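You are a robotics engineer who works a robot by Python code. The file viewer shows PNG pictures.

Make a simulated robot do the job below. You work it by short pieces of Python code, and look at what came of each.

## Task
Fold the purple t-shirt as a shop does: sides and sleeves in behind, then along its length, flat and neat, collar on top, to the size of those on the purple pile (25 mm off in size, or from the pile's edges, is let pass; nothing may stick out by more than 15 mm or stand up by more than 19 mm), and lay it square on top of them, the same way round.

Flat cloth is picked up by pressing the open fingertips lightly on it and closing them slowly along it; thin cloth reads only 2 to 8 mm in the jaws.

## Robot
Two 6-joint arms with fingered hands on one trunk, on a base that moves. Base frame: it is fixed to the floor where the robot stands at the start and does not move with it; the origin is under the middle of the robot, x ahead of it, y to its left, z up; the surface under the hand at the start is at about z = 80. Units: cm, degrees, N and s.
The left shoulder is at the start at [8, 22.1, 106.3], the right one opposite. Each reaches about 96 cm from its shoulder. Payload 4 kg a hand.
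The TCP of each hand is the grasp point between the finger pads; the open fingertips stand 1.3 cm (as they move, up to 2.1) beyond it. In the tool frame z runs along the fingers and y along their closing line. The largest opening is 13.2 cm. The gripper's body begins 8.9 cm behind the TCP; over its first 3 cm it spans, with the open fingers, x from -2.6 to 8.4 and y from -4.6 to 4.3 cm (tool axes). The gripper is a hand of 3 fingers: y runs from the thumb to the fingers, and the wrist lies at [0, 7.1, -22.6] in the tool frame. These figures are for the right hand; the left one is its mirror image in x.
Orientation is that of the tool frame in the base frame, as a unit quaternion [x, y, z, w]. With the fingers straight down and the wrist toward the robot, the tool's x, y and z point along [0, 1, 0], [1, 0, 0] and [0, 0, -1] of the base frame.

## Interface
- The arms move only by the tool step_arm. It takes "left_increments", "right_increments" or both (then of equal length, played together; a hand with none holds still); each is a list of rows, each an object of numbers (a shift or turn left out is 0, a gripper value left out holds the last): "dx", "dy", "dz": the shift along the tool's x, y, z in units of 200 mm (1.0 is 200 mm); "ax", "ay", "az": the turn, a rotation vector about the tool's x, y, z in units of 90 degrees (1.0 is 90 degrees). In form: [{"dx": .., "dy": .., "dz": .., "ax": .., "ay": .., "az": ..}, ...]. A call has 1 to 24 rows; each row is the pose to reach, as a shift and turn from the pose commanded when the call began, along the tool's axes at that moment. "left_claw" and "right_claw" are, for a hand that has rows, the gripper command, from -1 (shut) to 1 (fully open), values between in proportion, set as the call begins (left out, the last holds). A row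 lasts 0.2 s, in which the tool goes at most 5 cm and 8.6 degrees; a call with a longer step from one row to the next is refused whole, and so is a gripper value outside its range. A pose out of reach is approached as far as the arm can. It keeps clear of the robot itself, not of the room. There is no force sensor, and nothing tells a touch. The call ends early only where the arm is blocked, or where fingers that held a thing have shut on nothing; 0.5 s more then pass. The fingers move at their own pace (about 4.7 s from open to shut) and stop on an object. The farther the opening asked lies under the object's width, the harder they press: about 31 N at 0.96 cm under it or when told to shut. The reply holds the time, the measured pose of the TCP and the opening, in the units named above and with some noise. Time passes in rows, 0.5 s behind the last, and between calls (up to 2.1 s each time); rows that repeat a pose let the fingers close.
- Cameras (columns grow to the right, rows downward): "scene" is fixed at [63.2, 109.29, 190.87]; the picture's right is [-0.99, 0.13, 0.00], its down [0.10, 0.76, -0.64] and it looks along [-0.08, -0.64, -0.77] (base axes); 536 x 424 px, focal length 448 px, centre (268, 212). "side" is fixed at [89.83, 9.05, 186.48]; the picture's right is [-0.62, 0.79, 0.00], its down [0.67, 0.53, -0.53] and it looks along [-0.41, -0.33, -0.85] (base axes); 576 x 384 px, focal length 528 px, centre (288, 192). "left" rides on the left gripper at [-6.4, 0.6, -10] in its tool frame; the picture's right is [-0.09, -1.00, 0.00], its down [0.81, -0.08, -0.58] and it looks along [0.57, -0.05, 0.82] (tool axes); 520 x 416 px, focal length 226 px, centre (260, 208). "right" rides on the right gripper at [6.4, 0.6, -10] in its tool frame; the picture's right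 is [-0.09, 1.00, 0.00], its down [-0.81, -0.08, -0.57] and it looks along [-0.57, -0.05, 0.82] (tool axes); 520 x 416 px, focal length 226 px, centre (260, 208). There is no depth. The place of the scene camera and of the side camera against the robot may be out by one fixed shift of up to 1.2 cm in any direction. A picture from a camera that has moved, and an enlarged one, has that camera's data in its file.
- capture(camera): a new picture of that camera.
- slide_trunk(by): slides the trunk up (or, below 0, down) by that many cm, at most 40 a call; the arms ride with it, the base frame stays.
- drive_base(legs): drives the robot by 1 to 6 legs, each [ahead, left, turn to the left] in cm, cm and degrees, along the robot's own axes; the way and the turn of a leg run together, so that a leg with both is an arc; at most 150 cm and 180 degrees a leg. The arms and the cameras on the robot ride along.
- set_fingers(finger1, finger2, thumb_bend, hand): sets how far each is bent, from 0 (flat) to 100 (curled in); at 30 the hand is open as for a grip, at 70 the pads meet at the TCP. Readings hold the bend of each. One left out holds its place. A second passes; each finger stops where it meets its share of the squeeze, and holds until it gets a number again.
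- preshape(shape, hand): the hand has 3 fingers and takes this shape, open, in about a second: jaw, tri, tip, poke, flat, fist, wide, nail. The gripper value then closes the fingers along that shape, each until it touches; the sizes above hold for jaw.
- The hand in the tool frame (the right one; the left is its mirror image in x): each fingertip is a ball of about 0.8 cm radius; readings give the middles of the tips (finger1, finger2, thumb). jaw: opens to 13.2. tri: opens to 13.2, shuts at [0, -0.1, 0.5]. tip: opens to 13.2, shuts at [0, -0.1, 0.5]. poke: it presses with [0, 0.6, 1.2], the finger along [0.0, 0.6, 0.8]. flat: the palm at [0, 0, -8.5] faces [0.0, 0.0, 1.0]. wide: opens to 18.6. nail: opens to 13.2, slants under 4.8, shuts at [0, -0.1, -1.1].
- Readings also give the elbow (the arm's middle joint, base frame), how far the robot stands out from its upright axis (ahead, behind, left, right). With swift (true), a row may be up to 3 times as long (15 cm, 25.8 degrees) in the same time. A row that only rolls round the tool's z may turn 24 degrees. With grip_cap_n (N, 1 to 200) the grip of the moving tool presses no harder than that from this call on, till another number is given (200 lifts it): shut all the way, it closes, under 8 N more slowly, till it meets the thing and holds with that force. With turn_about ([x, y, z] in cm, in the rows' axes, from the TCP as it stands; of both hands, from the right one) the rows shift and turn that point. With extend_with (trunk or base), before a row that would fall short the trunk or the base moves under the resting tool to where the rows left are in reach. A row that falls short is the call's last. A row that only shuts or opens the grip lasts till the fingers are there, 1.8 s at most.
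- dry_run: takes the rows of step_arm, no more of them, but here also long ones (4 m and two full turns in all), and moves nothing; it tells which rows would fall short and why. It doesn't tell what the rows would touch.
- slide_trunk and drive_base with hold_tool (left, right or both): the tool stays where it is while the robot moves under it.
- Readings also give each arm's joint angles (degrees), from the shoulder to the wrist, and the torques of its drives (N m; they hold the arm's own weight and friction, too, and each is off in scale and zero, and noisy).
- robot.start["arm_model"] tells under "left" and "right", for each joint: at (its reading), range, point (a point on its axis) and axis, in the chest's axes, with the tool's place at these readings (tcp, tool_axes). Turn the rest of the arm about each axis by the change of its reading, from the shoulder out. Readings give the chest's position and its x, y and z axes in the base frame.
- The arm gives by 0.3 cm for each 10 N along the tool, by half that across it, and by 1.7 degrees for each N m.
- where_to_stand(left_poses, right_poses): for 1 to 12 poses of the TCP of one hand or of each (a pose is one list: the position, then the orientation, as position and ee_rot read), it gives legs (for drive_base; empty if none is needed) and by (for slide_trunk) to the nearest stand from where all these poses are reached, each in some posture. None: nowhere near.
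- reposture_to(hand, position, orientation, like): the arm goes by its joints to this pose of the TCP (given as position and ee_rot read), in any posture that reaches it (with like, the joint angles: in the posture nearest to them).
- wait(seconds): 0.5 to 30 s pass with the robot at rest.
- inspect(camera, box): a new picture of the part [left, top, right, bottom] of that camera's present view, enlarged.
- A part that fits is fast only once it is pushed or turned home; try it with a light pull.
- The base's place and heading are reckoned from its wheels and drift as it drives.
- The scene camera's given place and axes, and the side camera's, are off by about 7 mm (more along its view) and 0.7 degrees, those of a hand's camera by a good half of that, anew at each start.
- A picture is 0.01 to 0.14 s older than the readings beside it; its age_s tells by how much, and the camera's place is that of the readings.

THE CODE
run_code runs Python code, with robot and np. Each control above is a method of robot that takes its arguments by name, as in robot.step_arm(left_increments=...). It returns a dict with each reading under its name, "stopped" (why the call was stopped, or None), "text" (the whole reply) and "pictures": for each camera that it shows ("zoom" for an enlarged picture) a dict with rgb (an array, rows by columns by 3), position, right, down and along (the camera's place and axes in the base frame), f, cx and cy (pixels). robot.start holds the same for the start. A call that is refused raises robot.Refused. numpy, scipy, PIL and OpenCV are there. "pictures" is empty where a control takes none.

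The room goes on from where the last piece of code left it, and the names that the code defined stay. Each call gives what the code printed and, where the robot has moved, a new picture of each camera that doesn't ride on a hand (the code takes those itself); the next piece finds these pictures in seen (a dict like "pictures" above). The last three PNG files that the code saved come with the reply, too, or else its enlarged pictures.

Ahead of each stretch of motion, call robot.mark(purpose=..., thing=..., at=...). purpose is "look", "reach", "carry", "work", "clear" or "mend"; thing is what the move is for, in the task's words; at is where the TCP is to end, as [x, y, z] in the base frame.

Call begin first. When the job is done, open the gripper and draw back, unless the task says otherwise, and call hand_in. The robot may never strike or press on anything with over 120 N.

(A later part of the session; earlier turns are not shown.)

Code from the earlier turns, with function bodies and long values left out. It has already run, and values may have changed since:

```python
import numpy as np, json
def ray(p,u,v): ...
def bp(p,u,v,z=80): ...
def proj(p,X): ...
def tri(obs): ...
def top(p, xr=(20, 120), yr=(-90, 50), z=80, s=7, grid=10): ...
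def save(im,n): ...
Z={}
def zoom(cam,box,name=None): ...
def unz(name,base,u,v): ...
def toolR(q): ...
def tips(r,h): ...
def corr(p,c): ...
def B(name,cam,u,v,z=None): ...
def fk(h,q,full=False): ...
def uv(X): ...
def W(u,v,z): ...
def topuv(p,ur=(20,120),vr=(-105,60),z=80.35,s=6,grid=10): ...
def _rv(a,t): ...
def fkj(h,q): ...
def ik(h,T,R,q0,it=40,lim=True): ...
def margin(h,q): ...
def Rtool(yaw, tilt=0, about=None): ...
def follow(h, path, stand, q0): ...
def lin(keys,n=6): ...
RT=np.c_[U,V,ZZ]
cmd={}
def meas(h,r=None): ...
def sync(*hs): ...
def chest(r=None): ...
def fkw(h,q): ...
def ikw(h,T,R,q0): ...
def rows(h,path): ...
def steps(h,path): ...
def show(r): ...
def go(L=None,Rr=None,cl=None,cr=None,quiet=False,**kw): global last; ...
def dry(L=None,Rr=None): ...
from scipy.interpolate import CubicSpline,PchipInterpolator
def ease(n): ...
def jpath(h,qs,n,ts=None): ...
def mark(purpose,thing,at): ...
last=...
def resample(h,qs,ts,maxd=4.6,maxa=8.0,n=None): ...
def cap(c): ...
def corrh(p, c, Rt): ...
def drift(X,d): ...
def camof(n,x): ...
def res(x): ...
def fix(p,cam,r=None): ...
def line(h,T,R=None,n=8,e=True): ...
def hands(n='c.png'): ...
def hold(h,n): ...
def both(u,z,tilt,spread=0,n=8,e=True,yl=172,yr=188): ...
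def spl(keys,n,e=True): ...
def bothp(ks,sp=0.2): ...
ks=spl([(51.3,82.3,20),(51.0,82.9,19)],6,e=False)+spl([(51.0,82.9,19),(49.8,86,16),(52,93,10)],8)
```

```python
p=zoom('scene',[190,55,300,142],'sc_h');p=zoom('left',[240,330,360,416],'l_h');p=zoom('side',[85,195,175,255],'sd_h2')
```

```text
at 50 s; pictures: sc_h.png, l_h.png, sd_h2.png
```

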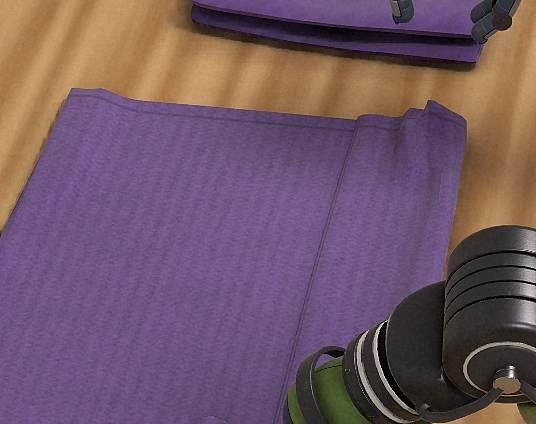

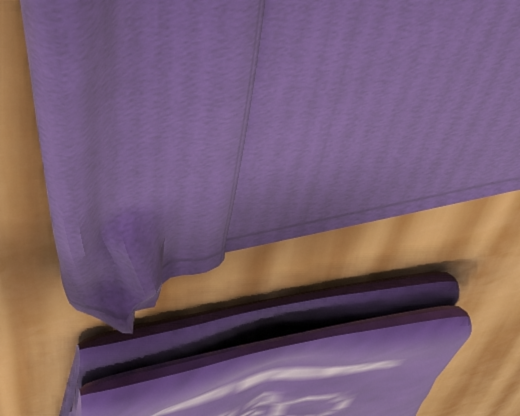

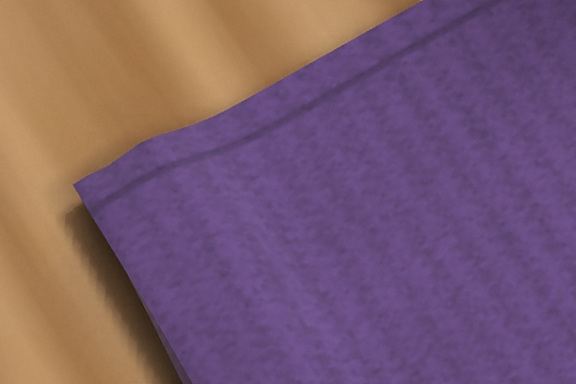

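```python
def camname(n): return {'sc':'scene','sd':'side'}.get(n[:2],'left' if n[0]=='l' else 'right')
def T3(*o,r=None):
    X,e=tri([(fix(Z[n],camname(n),r),a,b) for n,a,b in o]);return (RT.T@X).round(2),np.round(e,2)
print('peak',T3(('r_h',270,163),('sd_h',196,120),('sc_h',430,99),('l_h',133,333)))
print('seam',T3(('r_h',49,94),('sd_h',59,227),('sc_h',358,115),('l_h',225,262)))
print('edge',T3(('r_h',421,139),('sd_h',268,101),('sc_h',467,122)))
print('far',T3(('sd_h2',73,184),('sc_h',70,89)))
print('far2',T3(('sd_h2',140,143),('sc_h',101,89)))
for z in(80.4,81,82):print(z,uv(bp(fix(Z['r_h'],'right'),421,139,z)),uv(bp(fix(Z['l_s'],'left'),55,260,z)),uv(bp(fix(Z['l_s'],'left'),260,62,z)))
```

```text
peak (array([ 53.37, -38.76,  83.7 ]), array([0.04, 0.12, 0.16, 0.08]))
seam (array([ 59.55, -39.33,  81.23]), array([0.09, 0.08, 0.12, 0.07]))
edge (array([ 50.09, -39.14,  81.55]), array([0.09, 0.07, 0.03]))
far (array([ 85.17, -40.02,  81.55]), array([0.07, 0.07]))
far2 (array([ 82.45, -40.03,  81.71]), array([0.01, 0.01]))
80.4 [ 50.17683148 -38.94627716] [49.78028682 26.34353578] [55.10743641 30.31231972]
81 [ 50.17987133 -39.05669255] [49.79607519 26.47886326] [54.98102682 30.34170818]
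82 [ 50.18493775 -39.24071819] [49.82238915 26.70440906] [54.77034417 30.39068895]
at 50 s; pictures: none, as the robot has not moved
```

```python
mark('reach','purple t-shirt, far sleeve and far hem corner',(95.5,12.3,81.5))
last=robot.drive_base(legs=[[9.5,-4,0]]);sync();show(last)
RL1=Rtool(166);RR1=Rtool(191)
for h,T,R in(('left',(95.5,12.3,81.4),RL1),('right',(84.6,-37,81.4),RR1),('left',(60,12.3,83),Rtool(170,22)),('right',(70.5,-37,83),Rtool(189,22)),('left',(76,12.3,95),Rtool(168,10))):
    print(h,ikw(h,T,R,last[h+'_joint angles'])[:2])
b=dict(L=line('left',(95,12.3,87.5),RL1,14),Rr=line('right',(84.3,-37,87.5),RR1,14))
r=dry(**b)
if 'every row is in reach' in r['text']:
    r=go(**b);H=hands()
    save(topuv(fix(H['left'],'left'),ur=(70,110),vr=(-10,35),z=80.6,s=12,grid=5),'a.png')
    save(topuv(fix(H['right'],'right'),ur=(65,105),vr=(-50,-5),z=81,s=12,grid=5),'b.png')
```

```text
t 52.3 stopped None chest [ 15.5 -11.  126.2] [12.24, -14.35, -14.9]
left [61.4  21.07 93.09] err [0. 0. 0.] 0.0 gap 4.76 bend [56.0, 56.0, 56.0] tips [[-1.17, 3.11, 0.54], [1.29, 3.19, 0.55], [0.03, -3.16, 0.39]] 
   q [22.1, 3.1, 0.0, 140.3, 21.6, -96.7, 161.5] tq [-0.11, 9.35, 0.22, 4.81, 0.09, 0.7, 0.02]
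right [ 61.34 -40.94  93.09] err [0. 0. 0.] 0.0 gap 4.63 bend [56.0, 56.0, 56.0] tips [[1.17, 3.16, 0.46], [-1.22, 3.14, 0.45], [-0.03, -3.17, 0.41]] 
   q [18.0, 2.0, 0.0, 141.5, 19.0, -95.9, 163.7] tq [0.42, 6.88, -0.2, 4.04, -0.06, 0.76, 0.03]
left (array([  2.73496829,  49.72668861,   0.        ,  44.80365662,  12.77190109, -56.49809225, 160.01042193]), np.float64(0.00044441846389754546))
right (array([  5.32828075,  28.85709747,   0.        ,  82.03868385,  10.95752467, -72.47450807, 163.9018421 ]), np.float64(0.0008892623779726057))
left (array([  6.6662112 , -22.04209908,   0.        , 137.34603539,  14.86505122, -55.27437534, 160.54822295]), np.float64(2.1894831555103564e-05))
right (array([  8.57302664,  -4.57602164,   0.        , 122.58136414,  15.78977038, -58.15803804, 160.32771646]), np.float64(0.0033356121396817488))
left (array([  3.87013792,  20.83515168,   0.        , 118.28492407,  10.54629463, -90.23569731, 168.33087152]), np.float64(0.003463435340505578))
every row is in reach
left fingertips at the last pose, as now bent (base frame): [[93.0, -9.7, 87.0], [91.7, -11.7, 87.0], [97.9, -13.7, 87.1]]
right fingertips at the last pose, as now bent (base frame): [[69.0, -58.2, 87.0], [69.2, -55.8, 87.0], [75.4, -57.4, 87.1]]
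t 55.6 stopped None chest [ 15.8 -11.  126.2] [12.23, -14.34, -14.9]
left [95.13 12.28 87.44] err [ 0.13 -0.02 -0.06] 0.2 gap 4.76 bend [56.0, 56.0, 56.0] tips [[-1.17, 3.11, 0.54], [1.29, 3.19, 0.55], [0.03, -3.16, 0.39]] 
   q [2.7, 48.5, 0.0, 58.0, 11.2, -67.7, 163.0] tq [0.25, 23.12, 0.35, 6.9, 0.22, 0.61, -0.07]
right [ 84.34 -37.06  87.44] err [ 0.04 -0.06 -0.06] 0.2 gap 4.63 bend [56.0, 56.0, 56.0] tips [[1.17, 3.16, 0.46], [-1.22, 3.14, 0.45], [-0.03, -3.17, 0.41]] 
   q [5.5, 31.1, 0.0, 89.6, 10.5, -81.8, 165.7] tq [0.77, 16.05, 0.04, 5.9, 0.11, 0.34, 0.1]
at 56 s; pictures: scene, side, c.png, a.png, b.png
```

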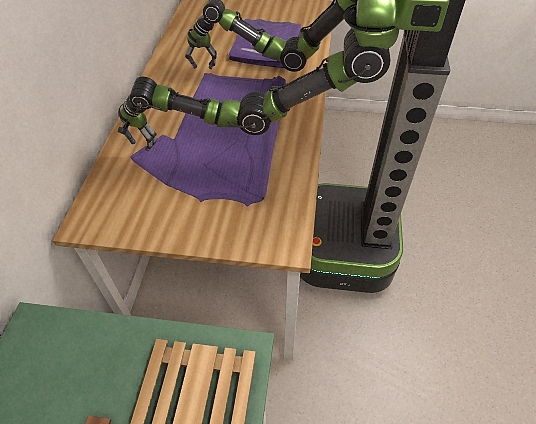

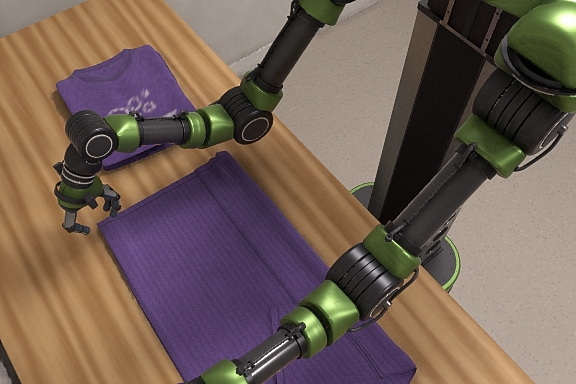

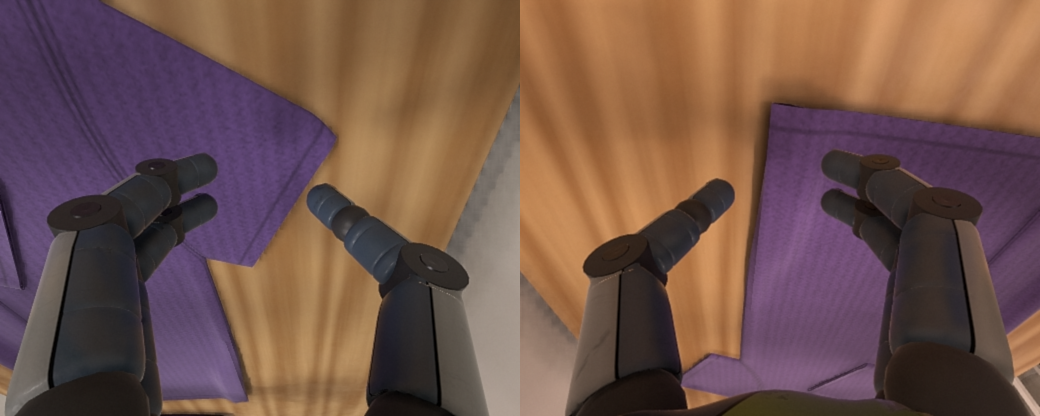

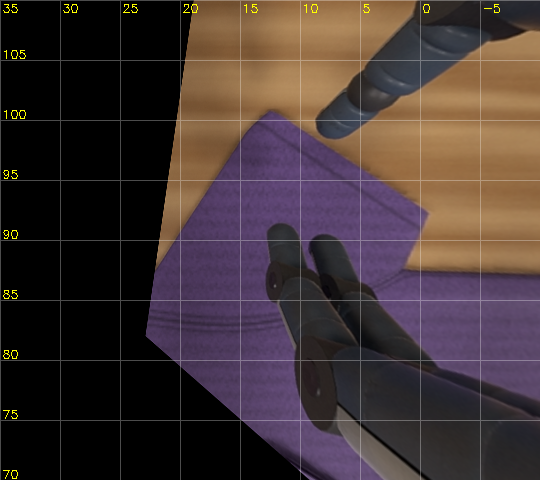

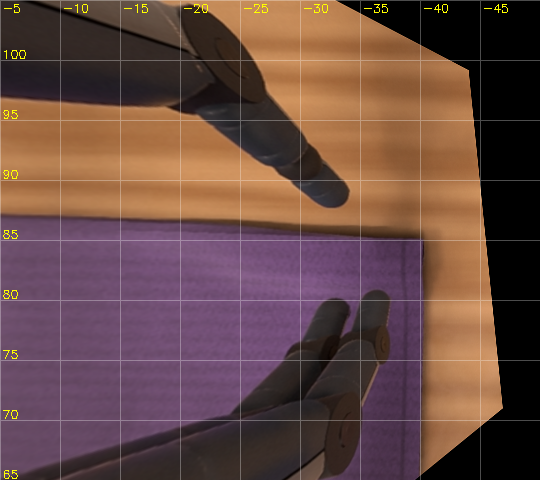

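```python
r=go(L=line('left',(95.5,12.6,81.4),RL1,6),Rr=line('right',(84.7,-37.1,81.45),RR1,6))
H=hands();p=zoom('right',[180,80,360,224],'a')
```

```text
t 57.4 stopped None chest [ 15.6 -11.  126.2] [12.23, -14.34, -14.9]
left [95.6  12.63 81.63] err [0.1  0.03 0.23] 0.4 gap 4.76 bend [56.0, 56.0, 56.0] tips [[-1.17, 3.11, 0.54], [1.23, 3.13, 0.54], [0.03, -3.16, 0.39]] 
   q [3.0, 48.8, 0.0, 47.5, 12.5, -57.8, 160.4] tq [0.36, 21.43, 0.15, 5.21, -0.17, 0.64, -0.07]
right [ 84.73 -37.14  81.61] err [ 0.03 -0.04  0.16] 0.2 gap 4.63 bend [56.0, 56.0, 56.0] tips [[1.17, 3.16, 0.46], [-1.22, 3.14, 0.45], [-0.03, -3.17, 0.41]] 
   q [5.5, 28.7, 0.0, 83.0, 10.9, -73.1, 164.0] tq [0.72, 13.4, 0.06, 2.99, -0.27, 0.25, 0.04]
at 57 s; pictures: scene, side, c.png, a.png
```

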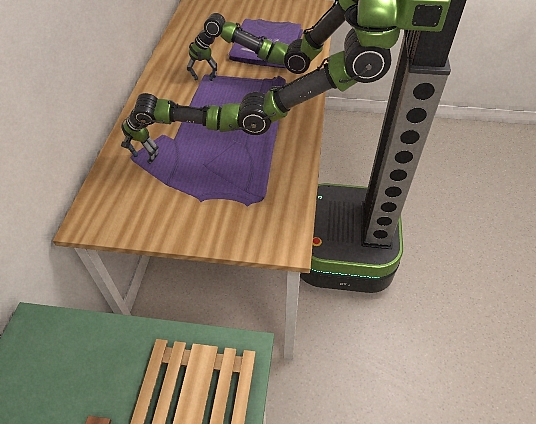

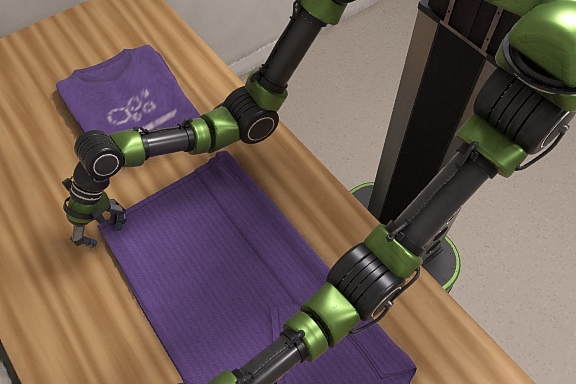

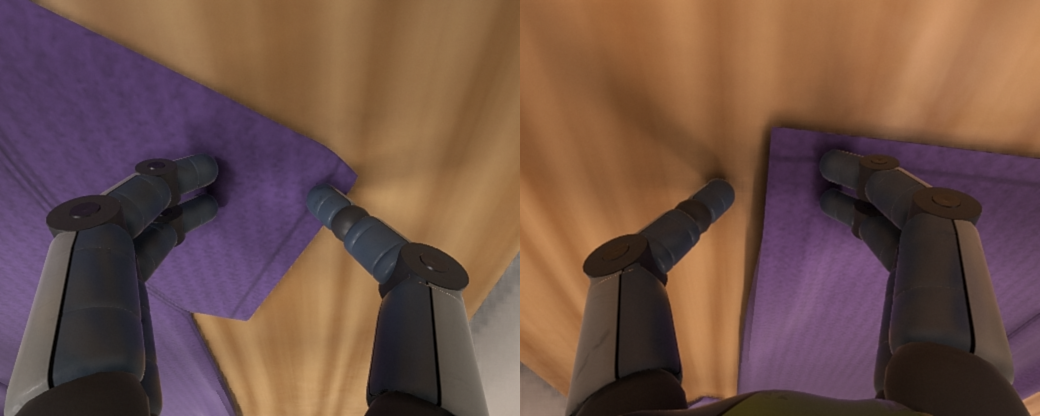

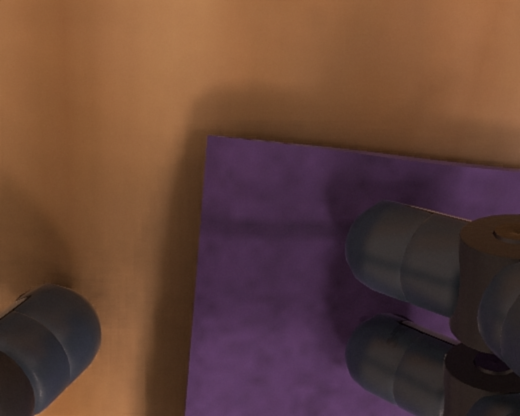

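```python
def closepath(h,d,n=8,extra=3,dz=0):
    T,R=cmd[h];y=R[:,1].copy();y[2]=0;y/=np.linalg.norm(y)
    return [(T+y*d*min(1,(i+1)/n)+np.array([0,0,dz*min(1,(i+1)/n)]),R) for i in range(n+extra)]
r=go(L=closepath('left',2.2),Rr=closepath('right',2.0),cl=-1,cr=-1)
H=hands();p=zoom('right',[180,80,360,224],'a');p=zoom('left',[170,90,350,234],'b')
```

```text
t 60.3 stopped None chest [ 15.6 -11.  126.2] [12.22, -14.34, -14.9]
left [93.48 13.16 81.76] err [0.11 0.03 0.36] 0.5 gap 0.0 bend [71.0, 71.0, 70.0] tips [[-1.22, 0.62, 0.58], [1.14, 0.65, 0.64], [-0.06, -0.99, 0.52]] 
   q [3.5, 43.8, 0.0, 56.9, 12.3, -62.0, 160.8] tq [-0.53, 19.24, 0.16, 4.67, 0.03, 0.46, 0.0]
right [ 82.76 -37.51  81.68] err [ 0.02 -0.03  0.23] 0.2 gap 0.0 bend [70.0, 70.0, 70.0] tips [[1.2, 0.66, 0.52], [-1.18, 0.81, 0.63], [-0.02, -0.28, 0.56]] 
   q [6.1, 25.8, 0.0, 87.8, 11.2, -75.0, 163.8] tq [0.53, 12.01, 0.03, 3.6, 0.1, 0.39, 0.06]
at 61 s; pictures: scene, side, c.png, a.png, b.png
```

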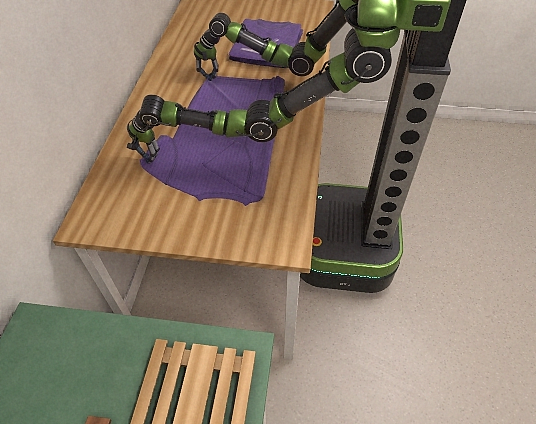

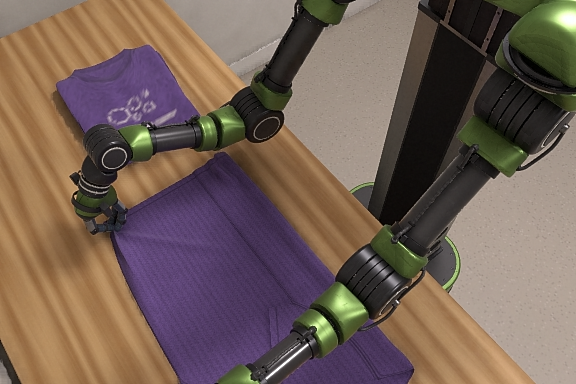

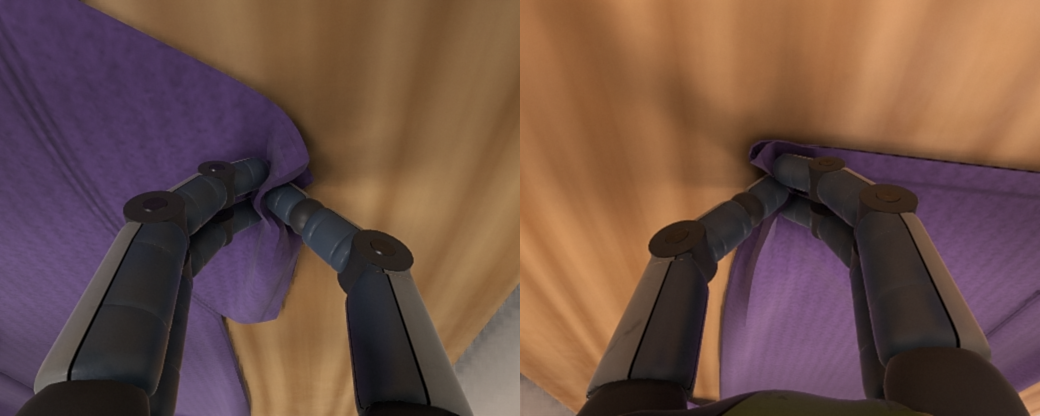

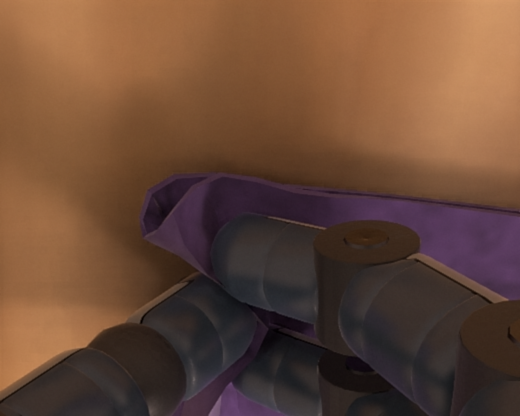

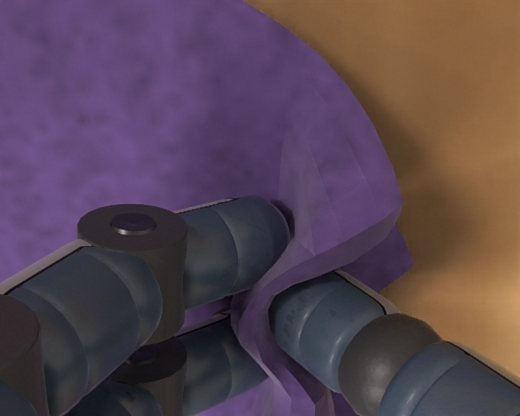

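```python
mark('work','purple t-shirt: fold the second side and sleeve in',(60.5,13,83))
def arc(uc,r0,hh,z0,a0,a1,n,v,yaws,tilts,r1=None,z1=None):
    out=[]
    for t in ease(n):
        a=a0+(a1-a0)*t;ar=np.radians(a);rr=r0 if (a<=90 or r1 is None) else r1
        zb=z0 if z1 is None else z0+(z1-z0)*a/180
        out.append((np.array([uc+rr*np.cos(ar),v,zb+hh*np.sin(ar)]),Rtool(np.interp(a,[0,90,180],yaws),np.interp(a,[0,90,180],tilts))))
    return out
aL=lambda a0,a1,n:arc(77,16.4,13.2,81.5,a0,a1,n,13.1,(166,167,174),(0,13,24),z1=83.0)
aR=lambda a0,a1,n:arc(77,5.7,5.2,81.5,a0,a1,n,-37.5,(191,190,186),(0,13,24),z1=83.2)
r=dry(L=aL(0,180,24),Rr=aR(0,180,24))
if 'every row is in reach' in r['text']:
    r=go(L=aL(0,105,14),Rr=aR(0,105,14))
    H=hands();p=zoom('scene',[130,50,310,210],'a');p=zoom('right',[180,80,360,224],'b')
```

```text
every row is in reach
left fingertips at the last pose, as now bent (base frame): [[62.2, -1.5, 82.3], [61.4, -3.7, 82.3], [62.9, -3.0, 82.9]]
right fingertips at the last pose, as now bent (base frame): [[58.9, -55.5, 82.5], [59.3, -53.2, 82.4], [59.9, -54.5, 83.0]]
t 64.0 stopped None chest [ 15.6 -11.  126.2] [12.23, -14.34, -14.9]
left [72.77 13.12 95.12] err [ 0.02  0.02 -0.01] 0.2 gap 0.0 bend [71.0, 71.0, 70.0] tips [[-1.16, 0.49, 0.58], [1.22, 0.5, 0.5], [0.01, -0.84, 0.4]] 
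   q [5.6, 13.9, 0.0, 127.9, 12.1, -87.9, 167.3] tq [-0.24, 12.99, 0.19, 5.58, 0.01, 0.69, 0.06]
right [ 75.51 -37.52  87.42] err [-0.01 -0.02 -0.09] 0.3 gap 0.0 bend [71.0, 70.0, 70.0] tips [[1.2, 0.66, 0.52], [-1.19, 0.67, 0.5], [0.04, -0.21, 0.45]] 
   q [8.0, 10.2, 0.0, 116.9, 13.3, -73.9, 164.2] tq [0.76, 10.01, 0.47, 5.27, 0.07, 0.79, 0.07]
at 65 s; pictures: scene, side, c.png, a.png, b.png
```

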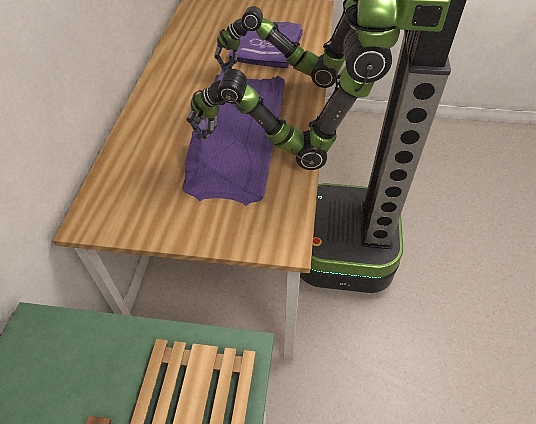

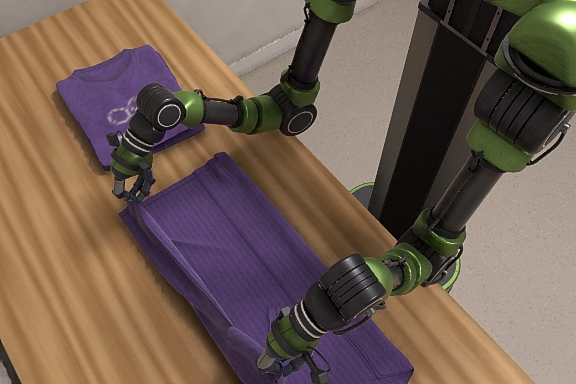

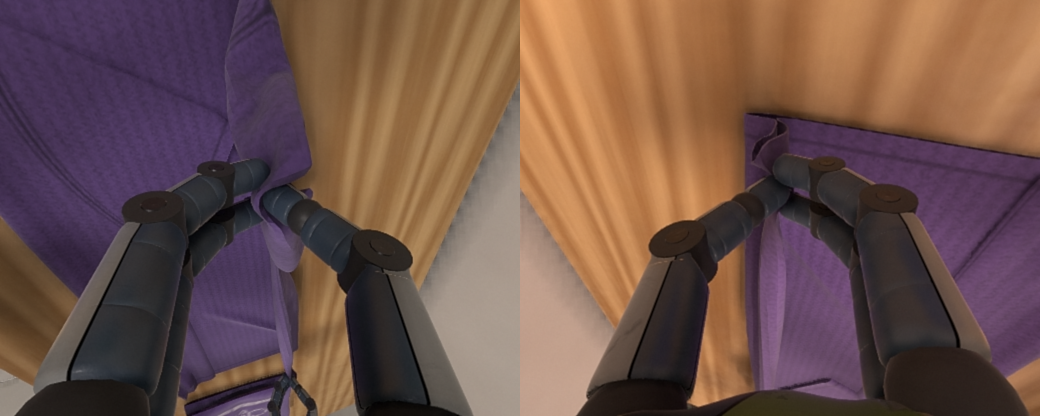

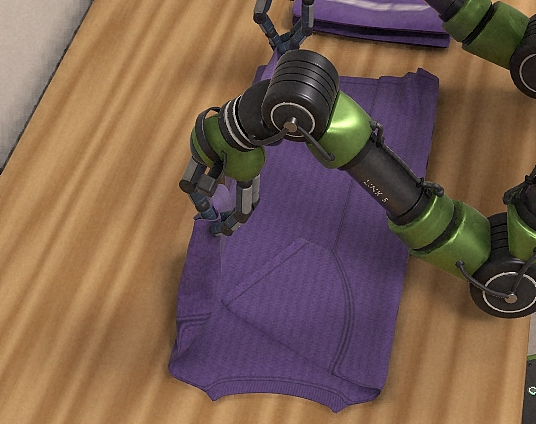

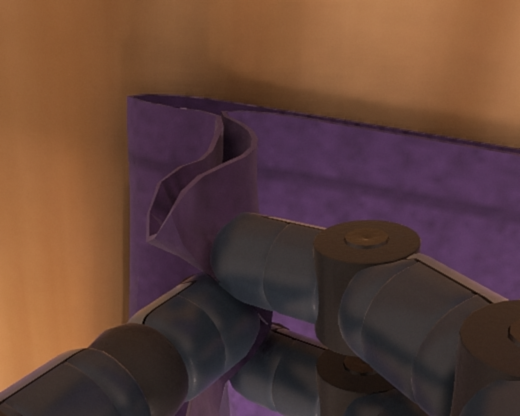

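```python
pr_=fix(Z['b'],'right')
print('edge',uv(bp(pr_,130,97,80.6)),uv(bp(pr_,130,300,80.8)))
for nm,(a,b_) in dict(o=(222,115),i=(255,135),tip=(148,238)).items():
    o_,d_=ray(pr_,a,b_);o_=RT.T@o_;d_=RT.T@d_;print(nm,(o_+d_*(-39.8-o_[1])/d_[1]).round(1))
save(topuv(fix(Z['a'],'scene'),ur=(40,90),vr=(-50,40),z=80.7,s=11,grid=5),'c.png')
p=zoom('side',[100,170,300,384],'a')
save(topuv(fix(seen['side'],'side'),ur=(40,90),vr=(-50,40),z=80.7,s=11,grid=5),'b.png')
```

```text
edge [ 80.08730628 -39.57609449] [ 80.09064152 -33.6824997 ]
o [ 77.3 -39.8  81.9]
i [ 76.2 -39.8  83.1]
tip [ 76.4 -39.8  89. ]
at 65 s; pictures: c.png, a.png, b.png
```

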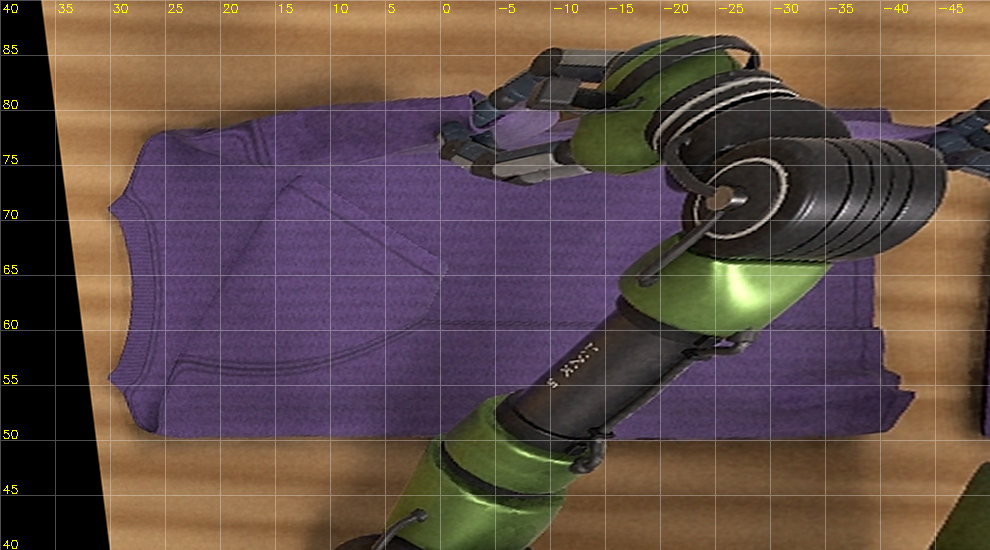

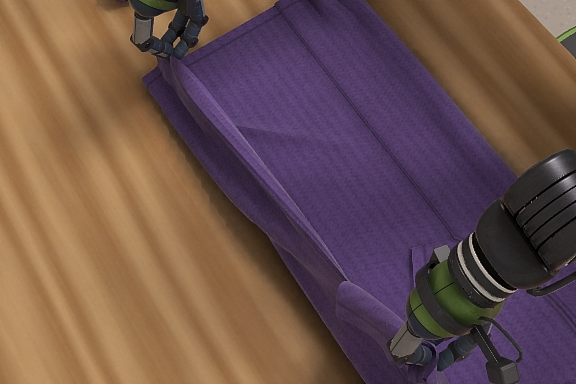

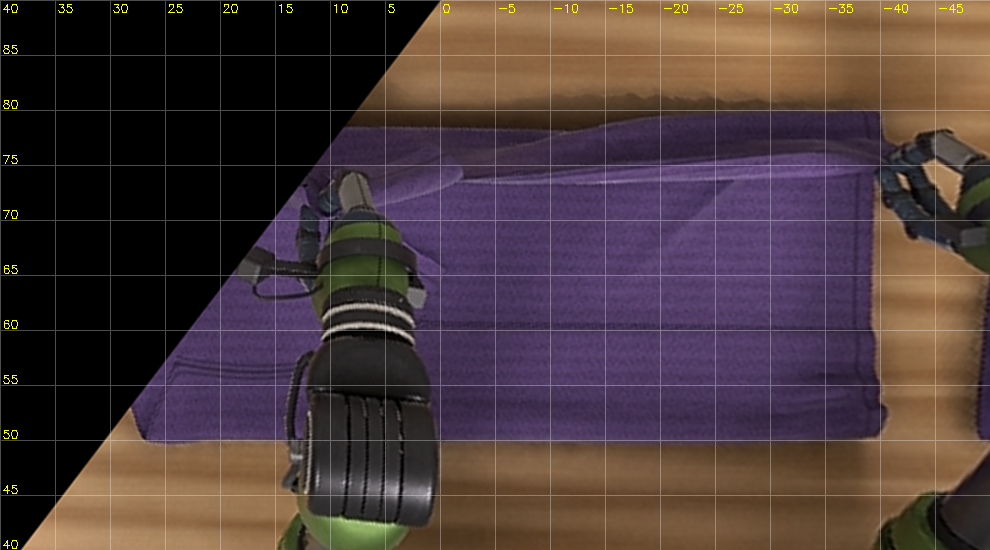

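```python
def sp3(h,keys,n):
    # keys: (u,v,z,yaw,tilt); starts at the commanded pose
    k=np.array(keys,float);d=np.r_[0,np.cumsum(np.linalg.norm(np.diff(k[:,:3],axis=0),axis=1)+1e-3)]
    f=PchipInterpolator(d/d[-1],k);return [(f(t)[:3],Rtool(f(t)[3],f(t)[4])) for t in ease(n)]
b=dict(L=aL(105,172,12),Rr=sp3('right',[tuple(cmd['right'][0])+(189.3,14.8),(71,-37.5,86.6,188,19),(67.2,-37.5,83.8,186,23)],12))
print(b['L'][-1][0]);r=dry(**b)
if 'every row is in reach' in r['text']:
    r=go(**b)
    H=hands();p=zoom('scene',[130,50,310,210],'a')
    save(np.vstack([topuv(fix(Z['a'],'scene'),ur=(45,85),vr=(-50,40),z=81,s=11,grid=5),topuv(fix(seen['side'] if False else cap('side'),'side'),ur=(45,85),vr=(-50,40),z=81,s=11,grid=5)]),'b.png')
```

```text
[60.75960367 13.1        84.77041827]
every row is in reach
left fingertips at the last pose, as now bent (base frame): [[62.4, -1.5, 84.1], [61.5, -3.8, 84.0], [63.0, -3.1, 84.7]]
right fingertips at the last pose, as now bent (base frame): [[54.9, -54.5, 83.1], [55.3, -52.1, 83.0], [55.9, -53.4, 83.5]]
t 67.7 stopped None chest [ 15.5 -11.  126.2] [12.23, -14.34, -14.9]
left [60.79 13.07 84.73] err [ 0.03 -0.03 -0.04] 0.2 gap 0.0 bend [71.0, 71.0, 70.0] tips [[-1.16, 0.49, 0.58], [1.18, 0.36, 0.52], [0.01, -0.84, 0.4]] 
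   q [7.2, -20.6, 0.0, 139.2, 12.4, -56.7, 164.7] tq [-0.41, 2.14, -0.28, 6.66, 0.05, 0.89, 0.05]
right [ 67.21 -37.49  83.7 ] err [ 0.01  0.01 -0.1 ] 0.5 gap 0.0 bend [71.0, 70.0, 70.0] tips [[1.2, 0.66, 0.52], [-1.19, 0.67, 0.5], [0.04, -0.21, 0.45]] 
   q [9.9, -9.8, 0.0, 128.8, 15.0, -58.0, 162.4] tq [0.52, 4.35, -0.35, 5.87, 0.15, 0.88, 0.04]
at 68 s; pictures: scene, side, c.png, a.png, b.png
```

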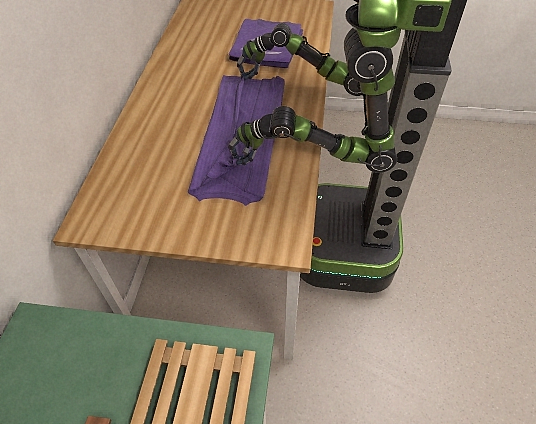

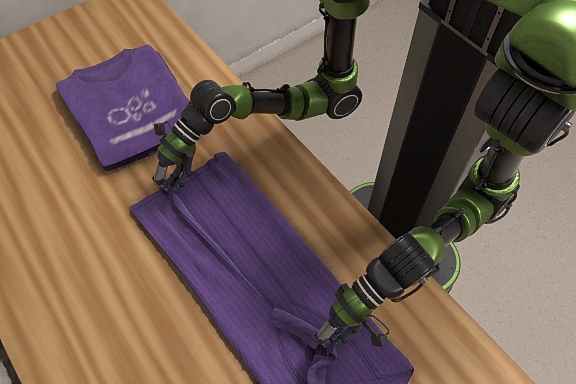

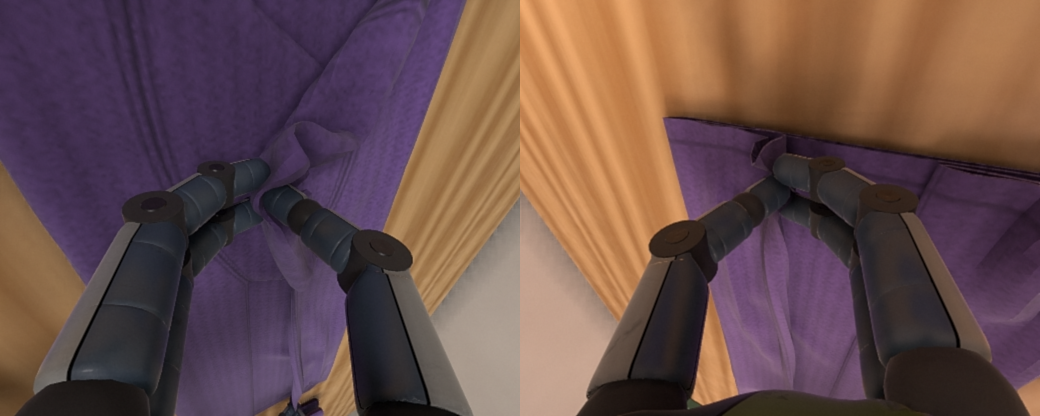

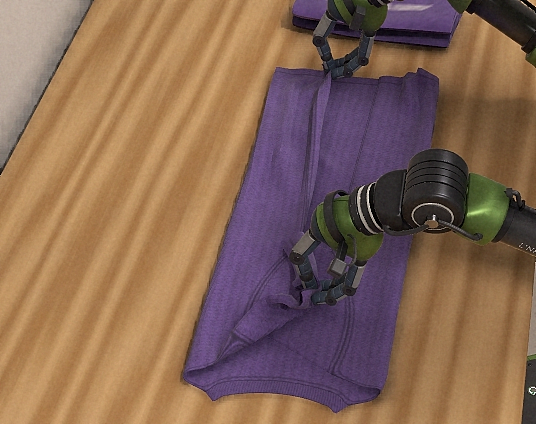

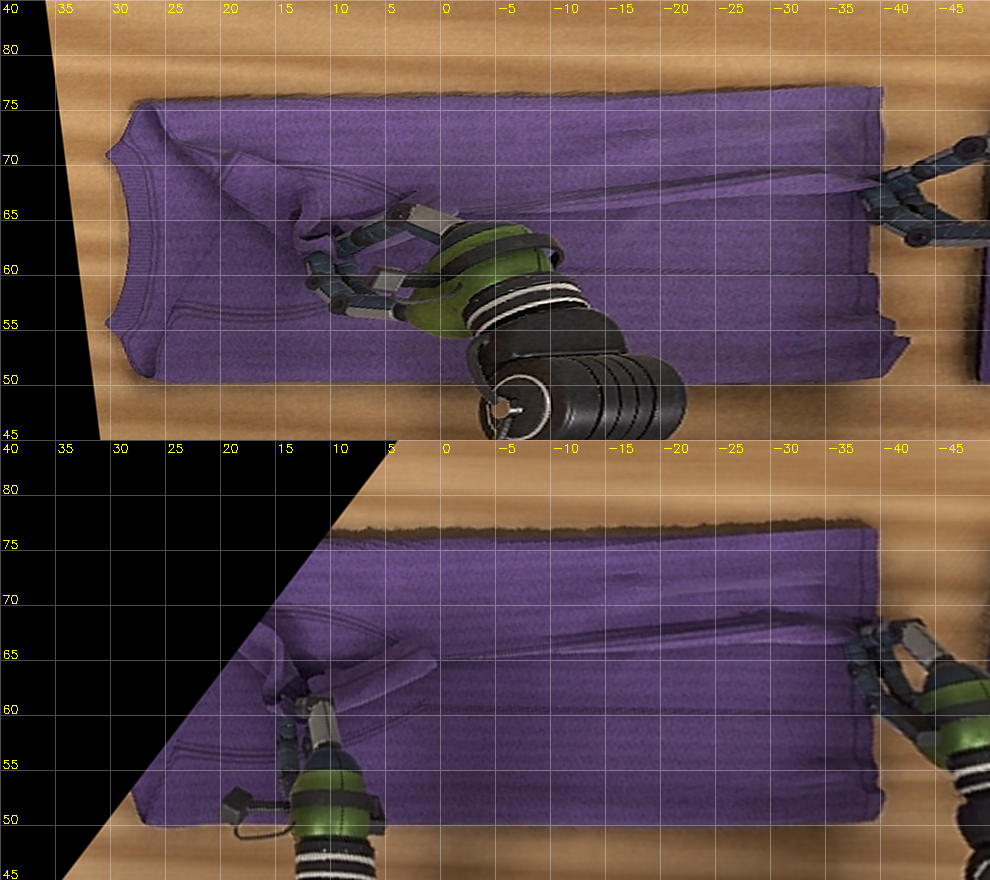

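```python
mark('clear','purple t-shirt, second fold',(56,13,90))
b=dict(L=sp3('left',[tuple(cmd['left'][0])+(173.4,23),(59.8,13.2,84.0,170,12),(58.3,13.4,83.9,166,0)],9),
       Rr=sp3('right',[tuple(cmd['right'][0])+(186,23),(66.4,-37.6,83.4,188,12),(65.2,-37.7,83.2,191,0)],9))
r=dry(**b)
if 'every row is in reach' in r['text']:
    r=go(**b,cl=-0.3,cr=-0.3)
    H=hands();p=zoom('scene',[150,60,300,210],'a');p=zoom('side',[120,170,400,384],'b')
```

```text
every row is in reach
left fingertips at the last pose, as now bent (base frame): [[60.0, -0.6, 83.4], [59.0, -2.7, 83.4], [60.6, -2.2, 83.5]]
right fingertips at the last pose, as now bent (base frame): [[52.8, -54.2, 82.7], [52.9, -51.8, 82.7], [53.8, -53.0, 82.8]]
t 69.9 stopped None chest [ 15.6 -11.  126.2] [12.23, -14.34, -14.9]
left [58.39 13.36 83.91] err [ 0.09 -0.04  0.01] 0.3 gap 4.68 bend [56.0, 56.0, 56.0] tips [[-1.21, 3.15, 0.56], [1.2, 3.08, 0.49], [0.03, -3.19, 0.38]] 
   q [8.2, -7.6, 0.0, 135.4, 14.0, -89.7, 162.5] tq [0.61, 6.37, 0.53, 5.66, 0.27, 0.46, 0.03]
right [ 65.23 -37.7   83.18] err [ 0.03 -0.   -0.02] 0.2 gap 4.63 bend [56.0, 56.0, 56.0] tips [[1.2, 3.13, 0.66], [-1.21, 3.08, 0.5], [0.02, -3.34, 0.42]] 
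   q [9.6, 2.5, 0.0, 123.3, 13.0, -87.8, 163.5] tq [0.29, 7.94, 0.02, 4.73, 0.17, 0.45, 0.17]
at 70 s; pictures: scene, side, c.png, a.png, b.png
```

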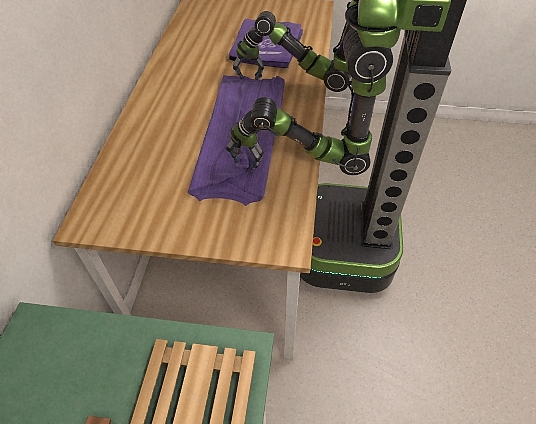

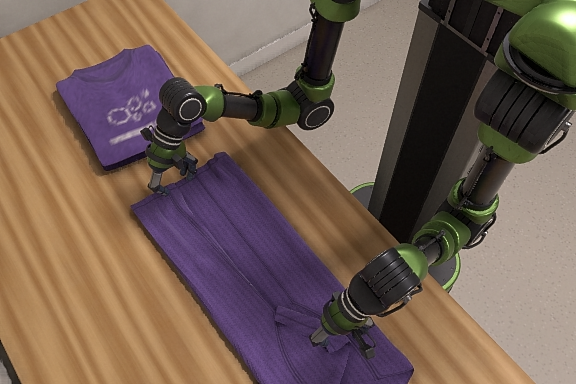

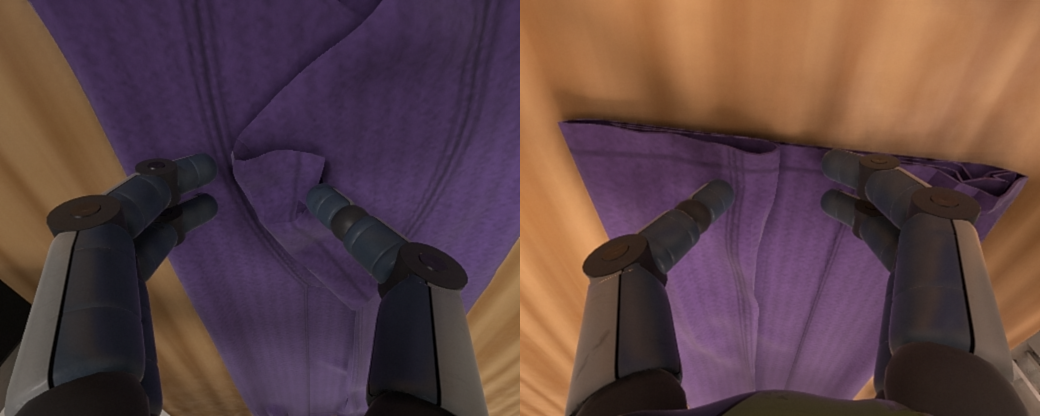

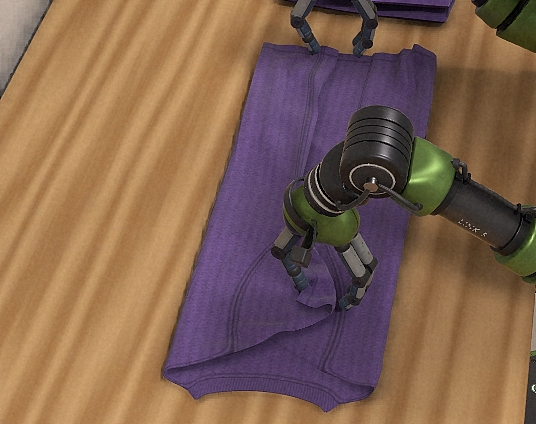

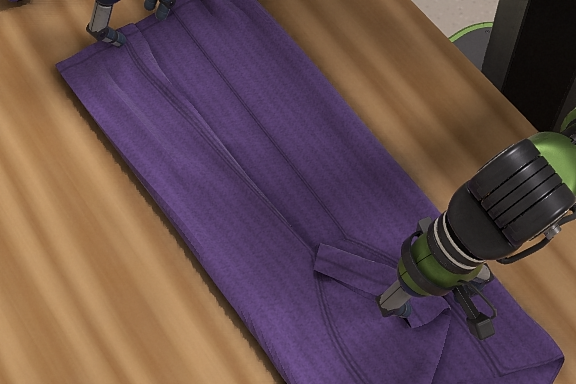

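```python
p=zoom('left',[200,110,400,330],'l_cf');p=zoom('side',[255,285,365,384],'sd_cf');p=zoom('scene',[205,140,275,195],'sc_cf')
```

```text
at 70 s; pictures: l_cf.png, sd_cf.png, sc_cf.png
```

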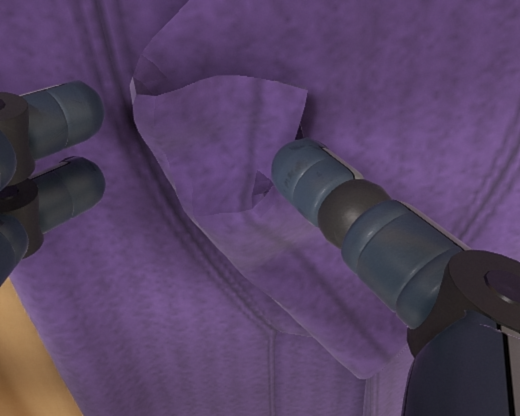

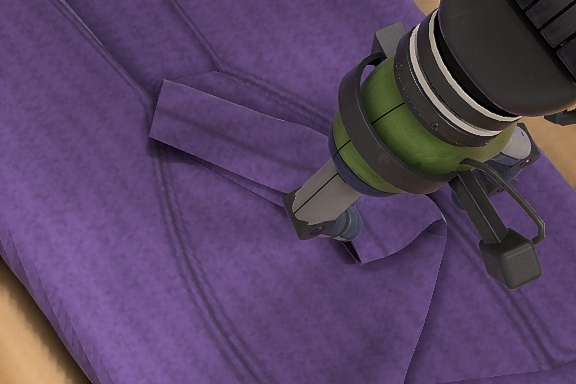

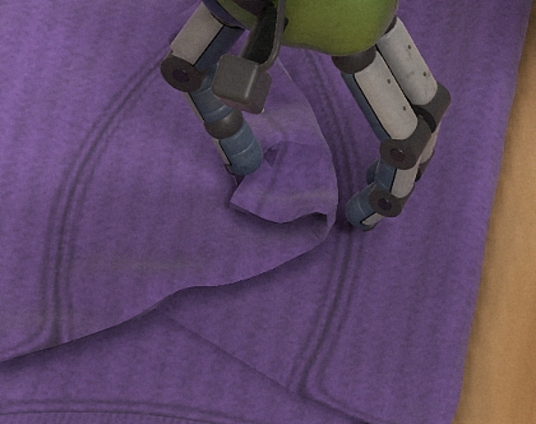

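```python
print('tip',T3(('l_cf',308,91),('sd_cf',360,264),('sc_cf',231,203)))
print('fold top',T3(('l_cf',135,93),('sd_cf',444,221),('sc_cf',326,213)))
print('low fold',T3(('l_cf',362,379),('sd_cf',164,79)))
print('low tip',T3(('l_cf',408,340),('sd_cf',150,137)))
print('kink',T3(('l_cf',255,173),('sc_cf',267,150)))
print([ (RT.T@t).round(1) for t in tips(last,'left')])
for z in (82,83):print(uv(bp(fix(Z['sd_cf'],'side'),150,137,z)),uv(bp(fix(Z['sd_cf'],'side'),280,195,z)),uv(bp(fix(Z['sd_cf'],'side'),325,135,z)))
```

```text
tip (array([61.9 , 14.53, 82.47]), array([0.07, 0.02, 0.06]))
fold top (array([57.29, 15.59, 83.43]), array([0.05, 0.05, 0.02]))
low fold (array([64.21,  0.97, 83.33]), array([0.07, 0.07]))
low tip (array([66.37,  2.74, 82.68]), array([0.15, 0.15]))
kink (array([60.06, 13.95, 85.42]), array([0.05, 0.05]))
[array([55.6, 15.3, 83.3]), array([55.1, 13. , 83.4]), array([61.5, 12.6, 83.5])]
[66.36987723  2.64185437] [62.83173002  9.21624494] [58.9531296   8.16378199]
[66.54816245  2.91220227] [63.04345429  9.42445824] [59.20151055  8.38194211]
at 70 s; pictures: none, as the robot has not moved
```

```python
mark('work','purple t-shirt: smooth the cuff and the hem corner',(52,7,84))
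def thumbkey(p,yaw,tilt,off=(0,-3.19,0.4)):
    R=Rtool(yaw,tilt);T=np.array(p)-R@np.array(off);return tuple(T)+(yaw,tilt)
def seq(h,keys,ns):
    out=[];k=np.array(keys,float)
    ts=np.r_[0,np.cumsum(ns)];f=PchipInterpolator(ts,k)
    for t in range(1,ts[-1]+1):
        a=f(t);out.append((a[:3],Rtool(a[3],a[4])))
    return out
kl=[tuple(cmd['left'][0])+(166,0),thumbkey((64.0,11.2,83.6),167,-10),thumbkey((64.2,10.6,82.6),167,-15),thumbkey((59.5,8.6,82.55),167,-15),thumbkey((55,6.7,82.5),167,-15),thumbkey((53.5,6.2,85.5),167,-12)]
kr=[tuple(cmd['right'][0])+(191,0),(63,-37.5,85.6,191,0),(57.2,-37.0,85.6,191,0),(56.9,-37.0,82.0,191,0),(56.9,-37,82.0,191,0),(57.5,-37,86.5,191,0)]
b=dict(L=seq('left',kl,[3,2,7,7,4]),Rr=seq('right',kr,[3,4,7,5,4]))
r=dry(**b)
if 'every row is in reach' in r['text']:
    r=go(**b)
    H=hands();p=zoom('scene',[150,60,300,210],'a');p=zoom('right',[190,60,370,204],'b')
```

```text
left hand would fall short: row 14, 15, 16, 17, 18, 19, 20, 21, 22, 23 (row 14: joint 6 at its end (1 is at the shoulder); short by 0.8 cm and 0.0 degrees; the last pose is in reach with the trunk moved by 20.0 cm; with extend_with the robot looks for a place from which the rows are in reach)
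left fingertips at the last pose, as now bent (base frame): [[48.4, -3.6, 86.6], [47.4, -5.8, 86.7], [53.4, -7.6, 85.5]]
right fingertips at the last pose, as now bent (base frame): [[43.1, -51.4, 85.9], [43.3, -49.0, 86.0], [49.6, -50.6, 86.1]]
at 70 s; pictures: scene, side
```

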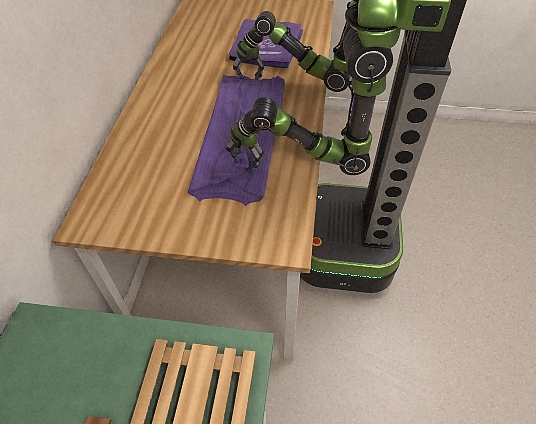

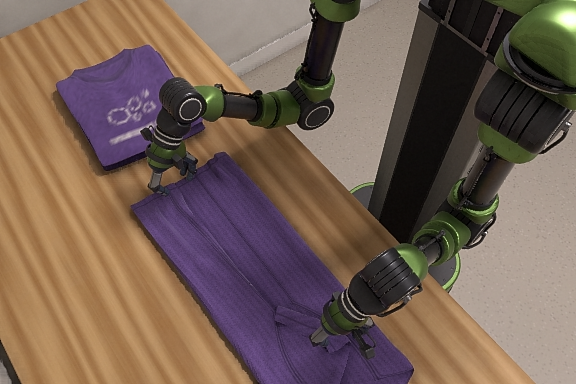

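```python
kl=[tuple(cmd['left'][0])+(166,0),thumbkey((64.0,11.2,83.6),166,-8),thumbkey((64.2,10.6,82.6),166,-11),thumbkey((59.5,8.6,82.55),165,-9),thumbkey((55,6.7,82.6),164,-6),thumbkey((54,6.3,85.5),164,0)]
b=dict(L=seq('left',kl,[3,2,7,7,4]),Rr=seq('right',kr,[3,4,7,5,4]))
q=last['left_joint angles']
for T,R in b['L'][::3]:
    q,e,_=ikw('left',T,R,q);print(q.round(),round(e,2))
r=dry(**b)
if 'every row is in reach' in r['text']:
    r=go(**b)
    H=hands();p=zoom('scene',[150,60,300,210],'a');p=zoom('right',[190,60,370,204],'b')
```

```text
[  7.  -3.   0. 132.  13. -94. 165.] 0.0
[   4.    3.    0.  125.   11. -100.  168.] 0.0
[   3.    2.    0.  125.   10. -100.  169.] 0.0
[  1.  -2.   0. 130.  10. -99. 169.] 0.0
[  0.  -6.   0. 134.  10. -98. 170.] 0.0
[ -2. -10.   0. 138.   9. -96. 170.] 0.0
[ -3. -14.   0. 141.   8. -94. 171.] 0.0
[ -5. -17.   0. 146.   7. -91. 172.] 0.0
left hand would fall short: row 23 (row 23: joint 3, 6 at its end (1 is at the shoulder); short by 0.5 cm and 1.0 degrees; the last pose is in reach with the trunk moved by 5.0 cm; with extend_with the robot looks for a place from which the rows are in reach)
left fingertips at the last pose, as now bent (base frame): [[49.0, -3.3, 85.4], [47.9, -5.5, 85.4], [53.9, -7.6, 85.5]]
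right fingertips at the last pose, as now bent (base frame): [[43.1, -51.4, 85.9], [43.3, -49.0, 86.0], [49.6, -50.6, 86.1]]
at 70 s; pictures: scene, side
```

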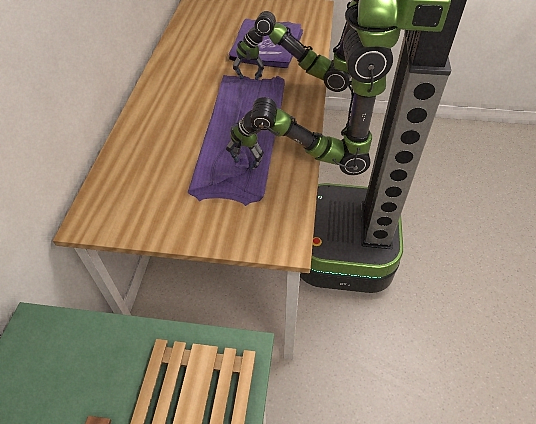

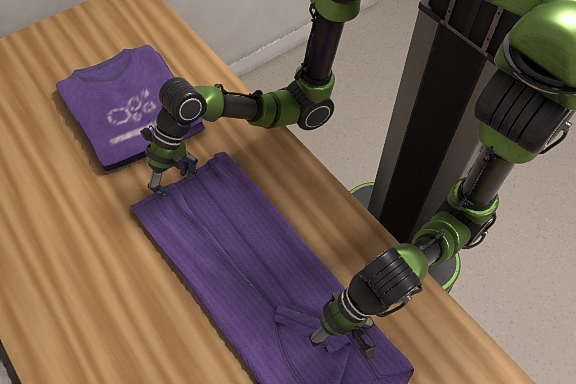

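```python
kl=[tuple(cmd['left'][0])+(166,0),thumbkey((64.0,11.2,83.6),164,-8),thumbkey((64.2,10.6,82.6),163,-11),thumbkey((59.5,8.6,82.55),161,-9),thumbkey((55,6.7,82.6),158,-6),thumbkey((55,6.5,85.5),156,0)]
b=dict(L=seq('left',kl,[3,2,7,7,4]),Rr=seq('right',kr,[3,4,7,5,4]))
r=dry(**b)
if 'every row is in reach' in r['text']:
    r=go(**b)
    H=hands();p=zoom('scene',[150,60,300,210],'a');p=zoom('right',[190,60,370,204],'b')
```

```text
every row is in reach
left fingertips at the last pose, as now bent (base frame): [[50.7, -2.8, 85.4], [49.3, -4.7, 85.4], [55.0, -7.7, 85.5]]
right fingertips at the last pose, as now bent (base frame): [[43.1, -51.4, 85.9], [43.3, -49.0, 86.0], [49.6, -50.6, 86.1]]
t 75.0 stopped None chest [ 15.5 -11.  126.2] [12.23, -14.34, -14.9]
left [52.19  7.77 85.82] err [ 0.1  -0.03 -0.08] 0.1 gap 4.68 bend [56.0, 56.0, 56.0] tips [[-1.21, 3.15, 0.56], [1.2, 3.08, 0.49], [0.03, -3.19, 0.38]] 
   q [-0.8, -15.3, 0.0, 145.9, 14.7, -92.7, 162.7] tq [-0.18, 2.62, -0.45, 6.39, 0.18, 0.52, 0.08]
right [ 57.6  -36.99  86.44] err [ 0.1   0.01 -0.06] 0.2 gap 4.6 bend [56.0, 56.0, 56.0] tips [[1.2, 3.13, 0.66], [-1.21, 3.08, 0.5], [0.02, -3.34, 0.42]] 
   q [10.7, -5.5, 0.0, 138.5, 13.8, -95.0, 164.3] tq [0.17, 5.32, 0.24, 5.12, 0.04, 0.43, 0.14]
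at 75 s; pictures: scene, side, c.png, a.png, b.png
```

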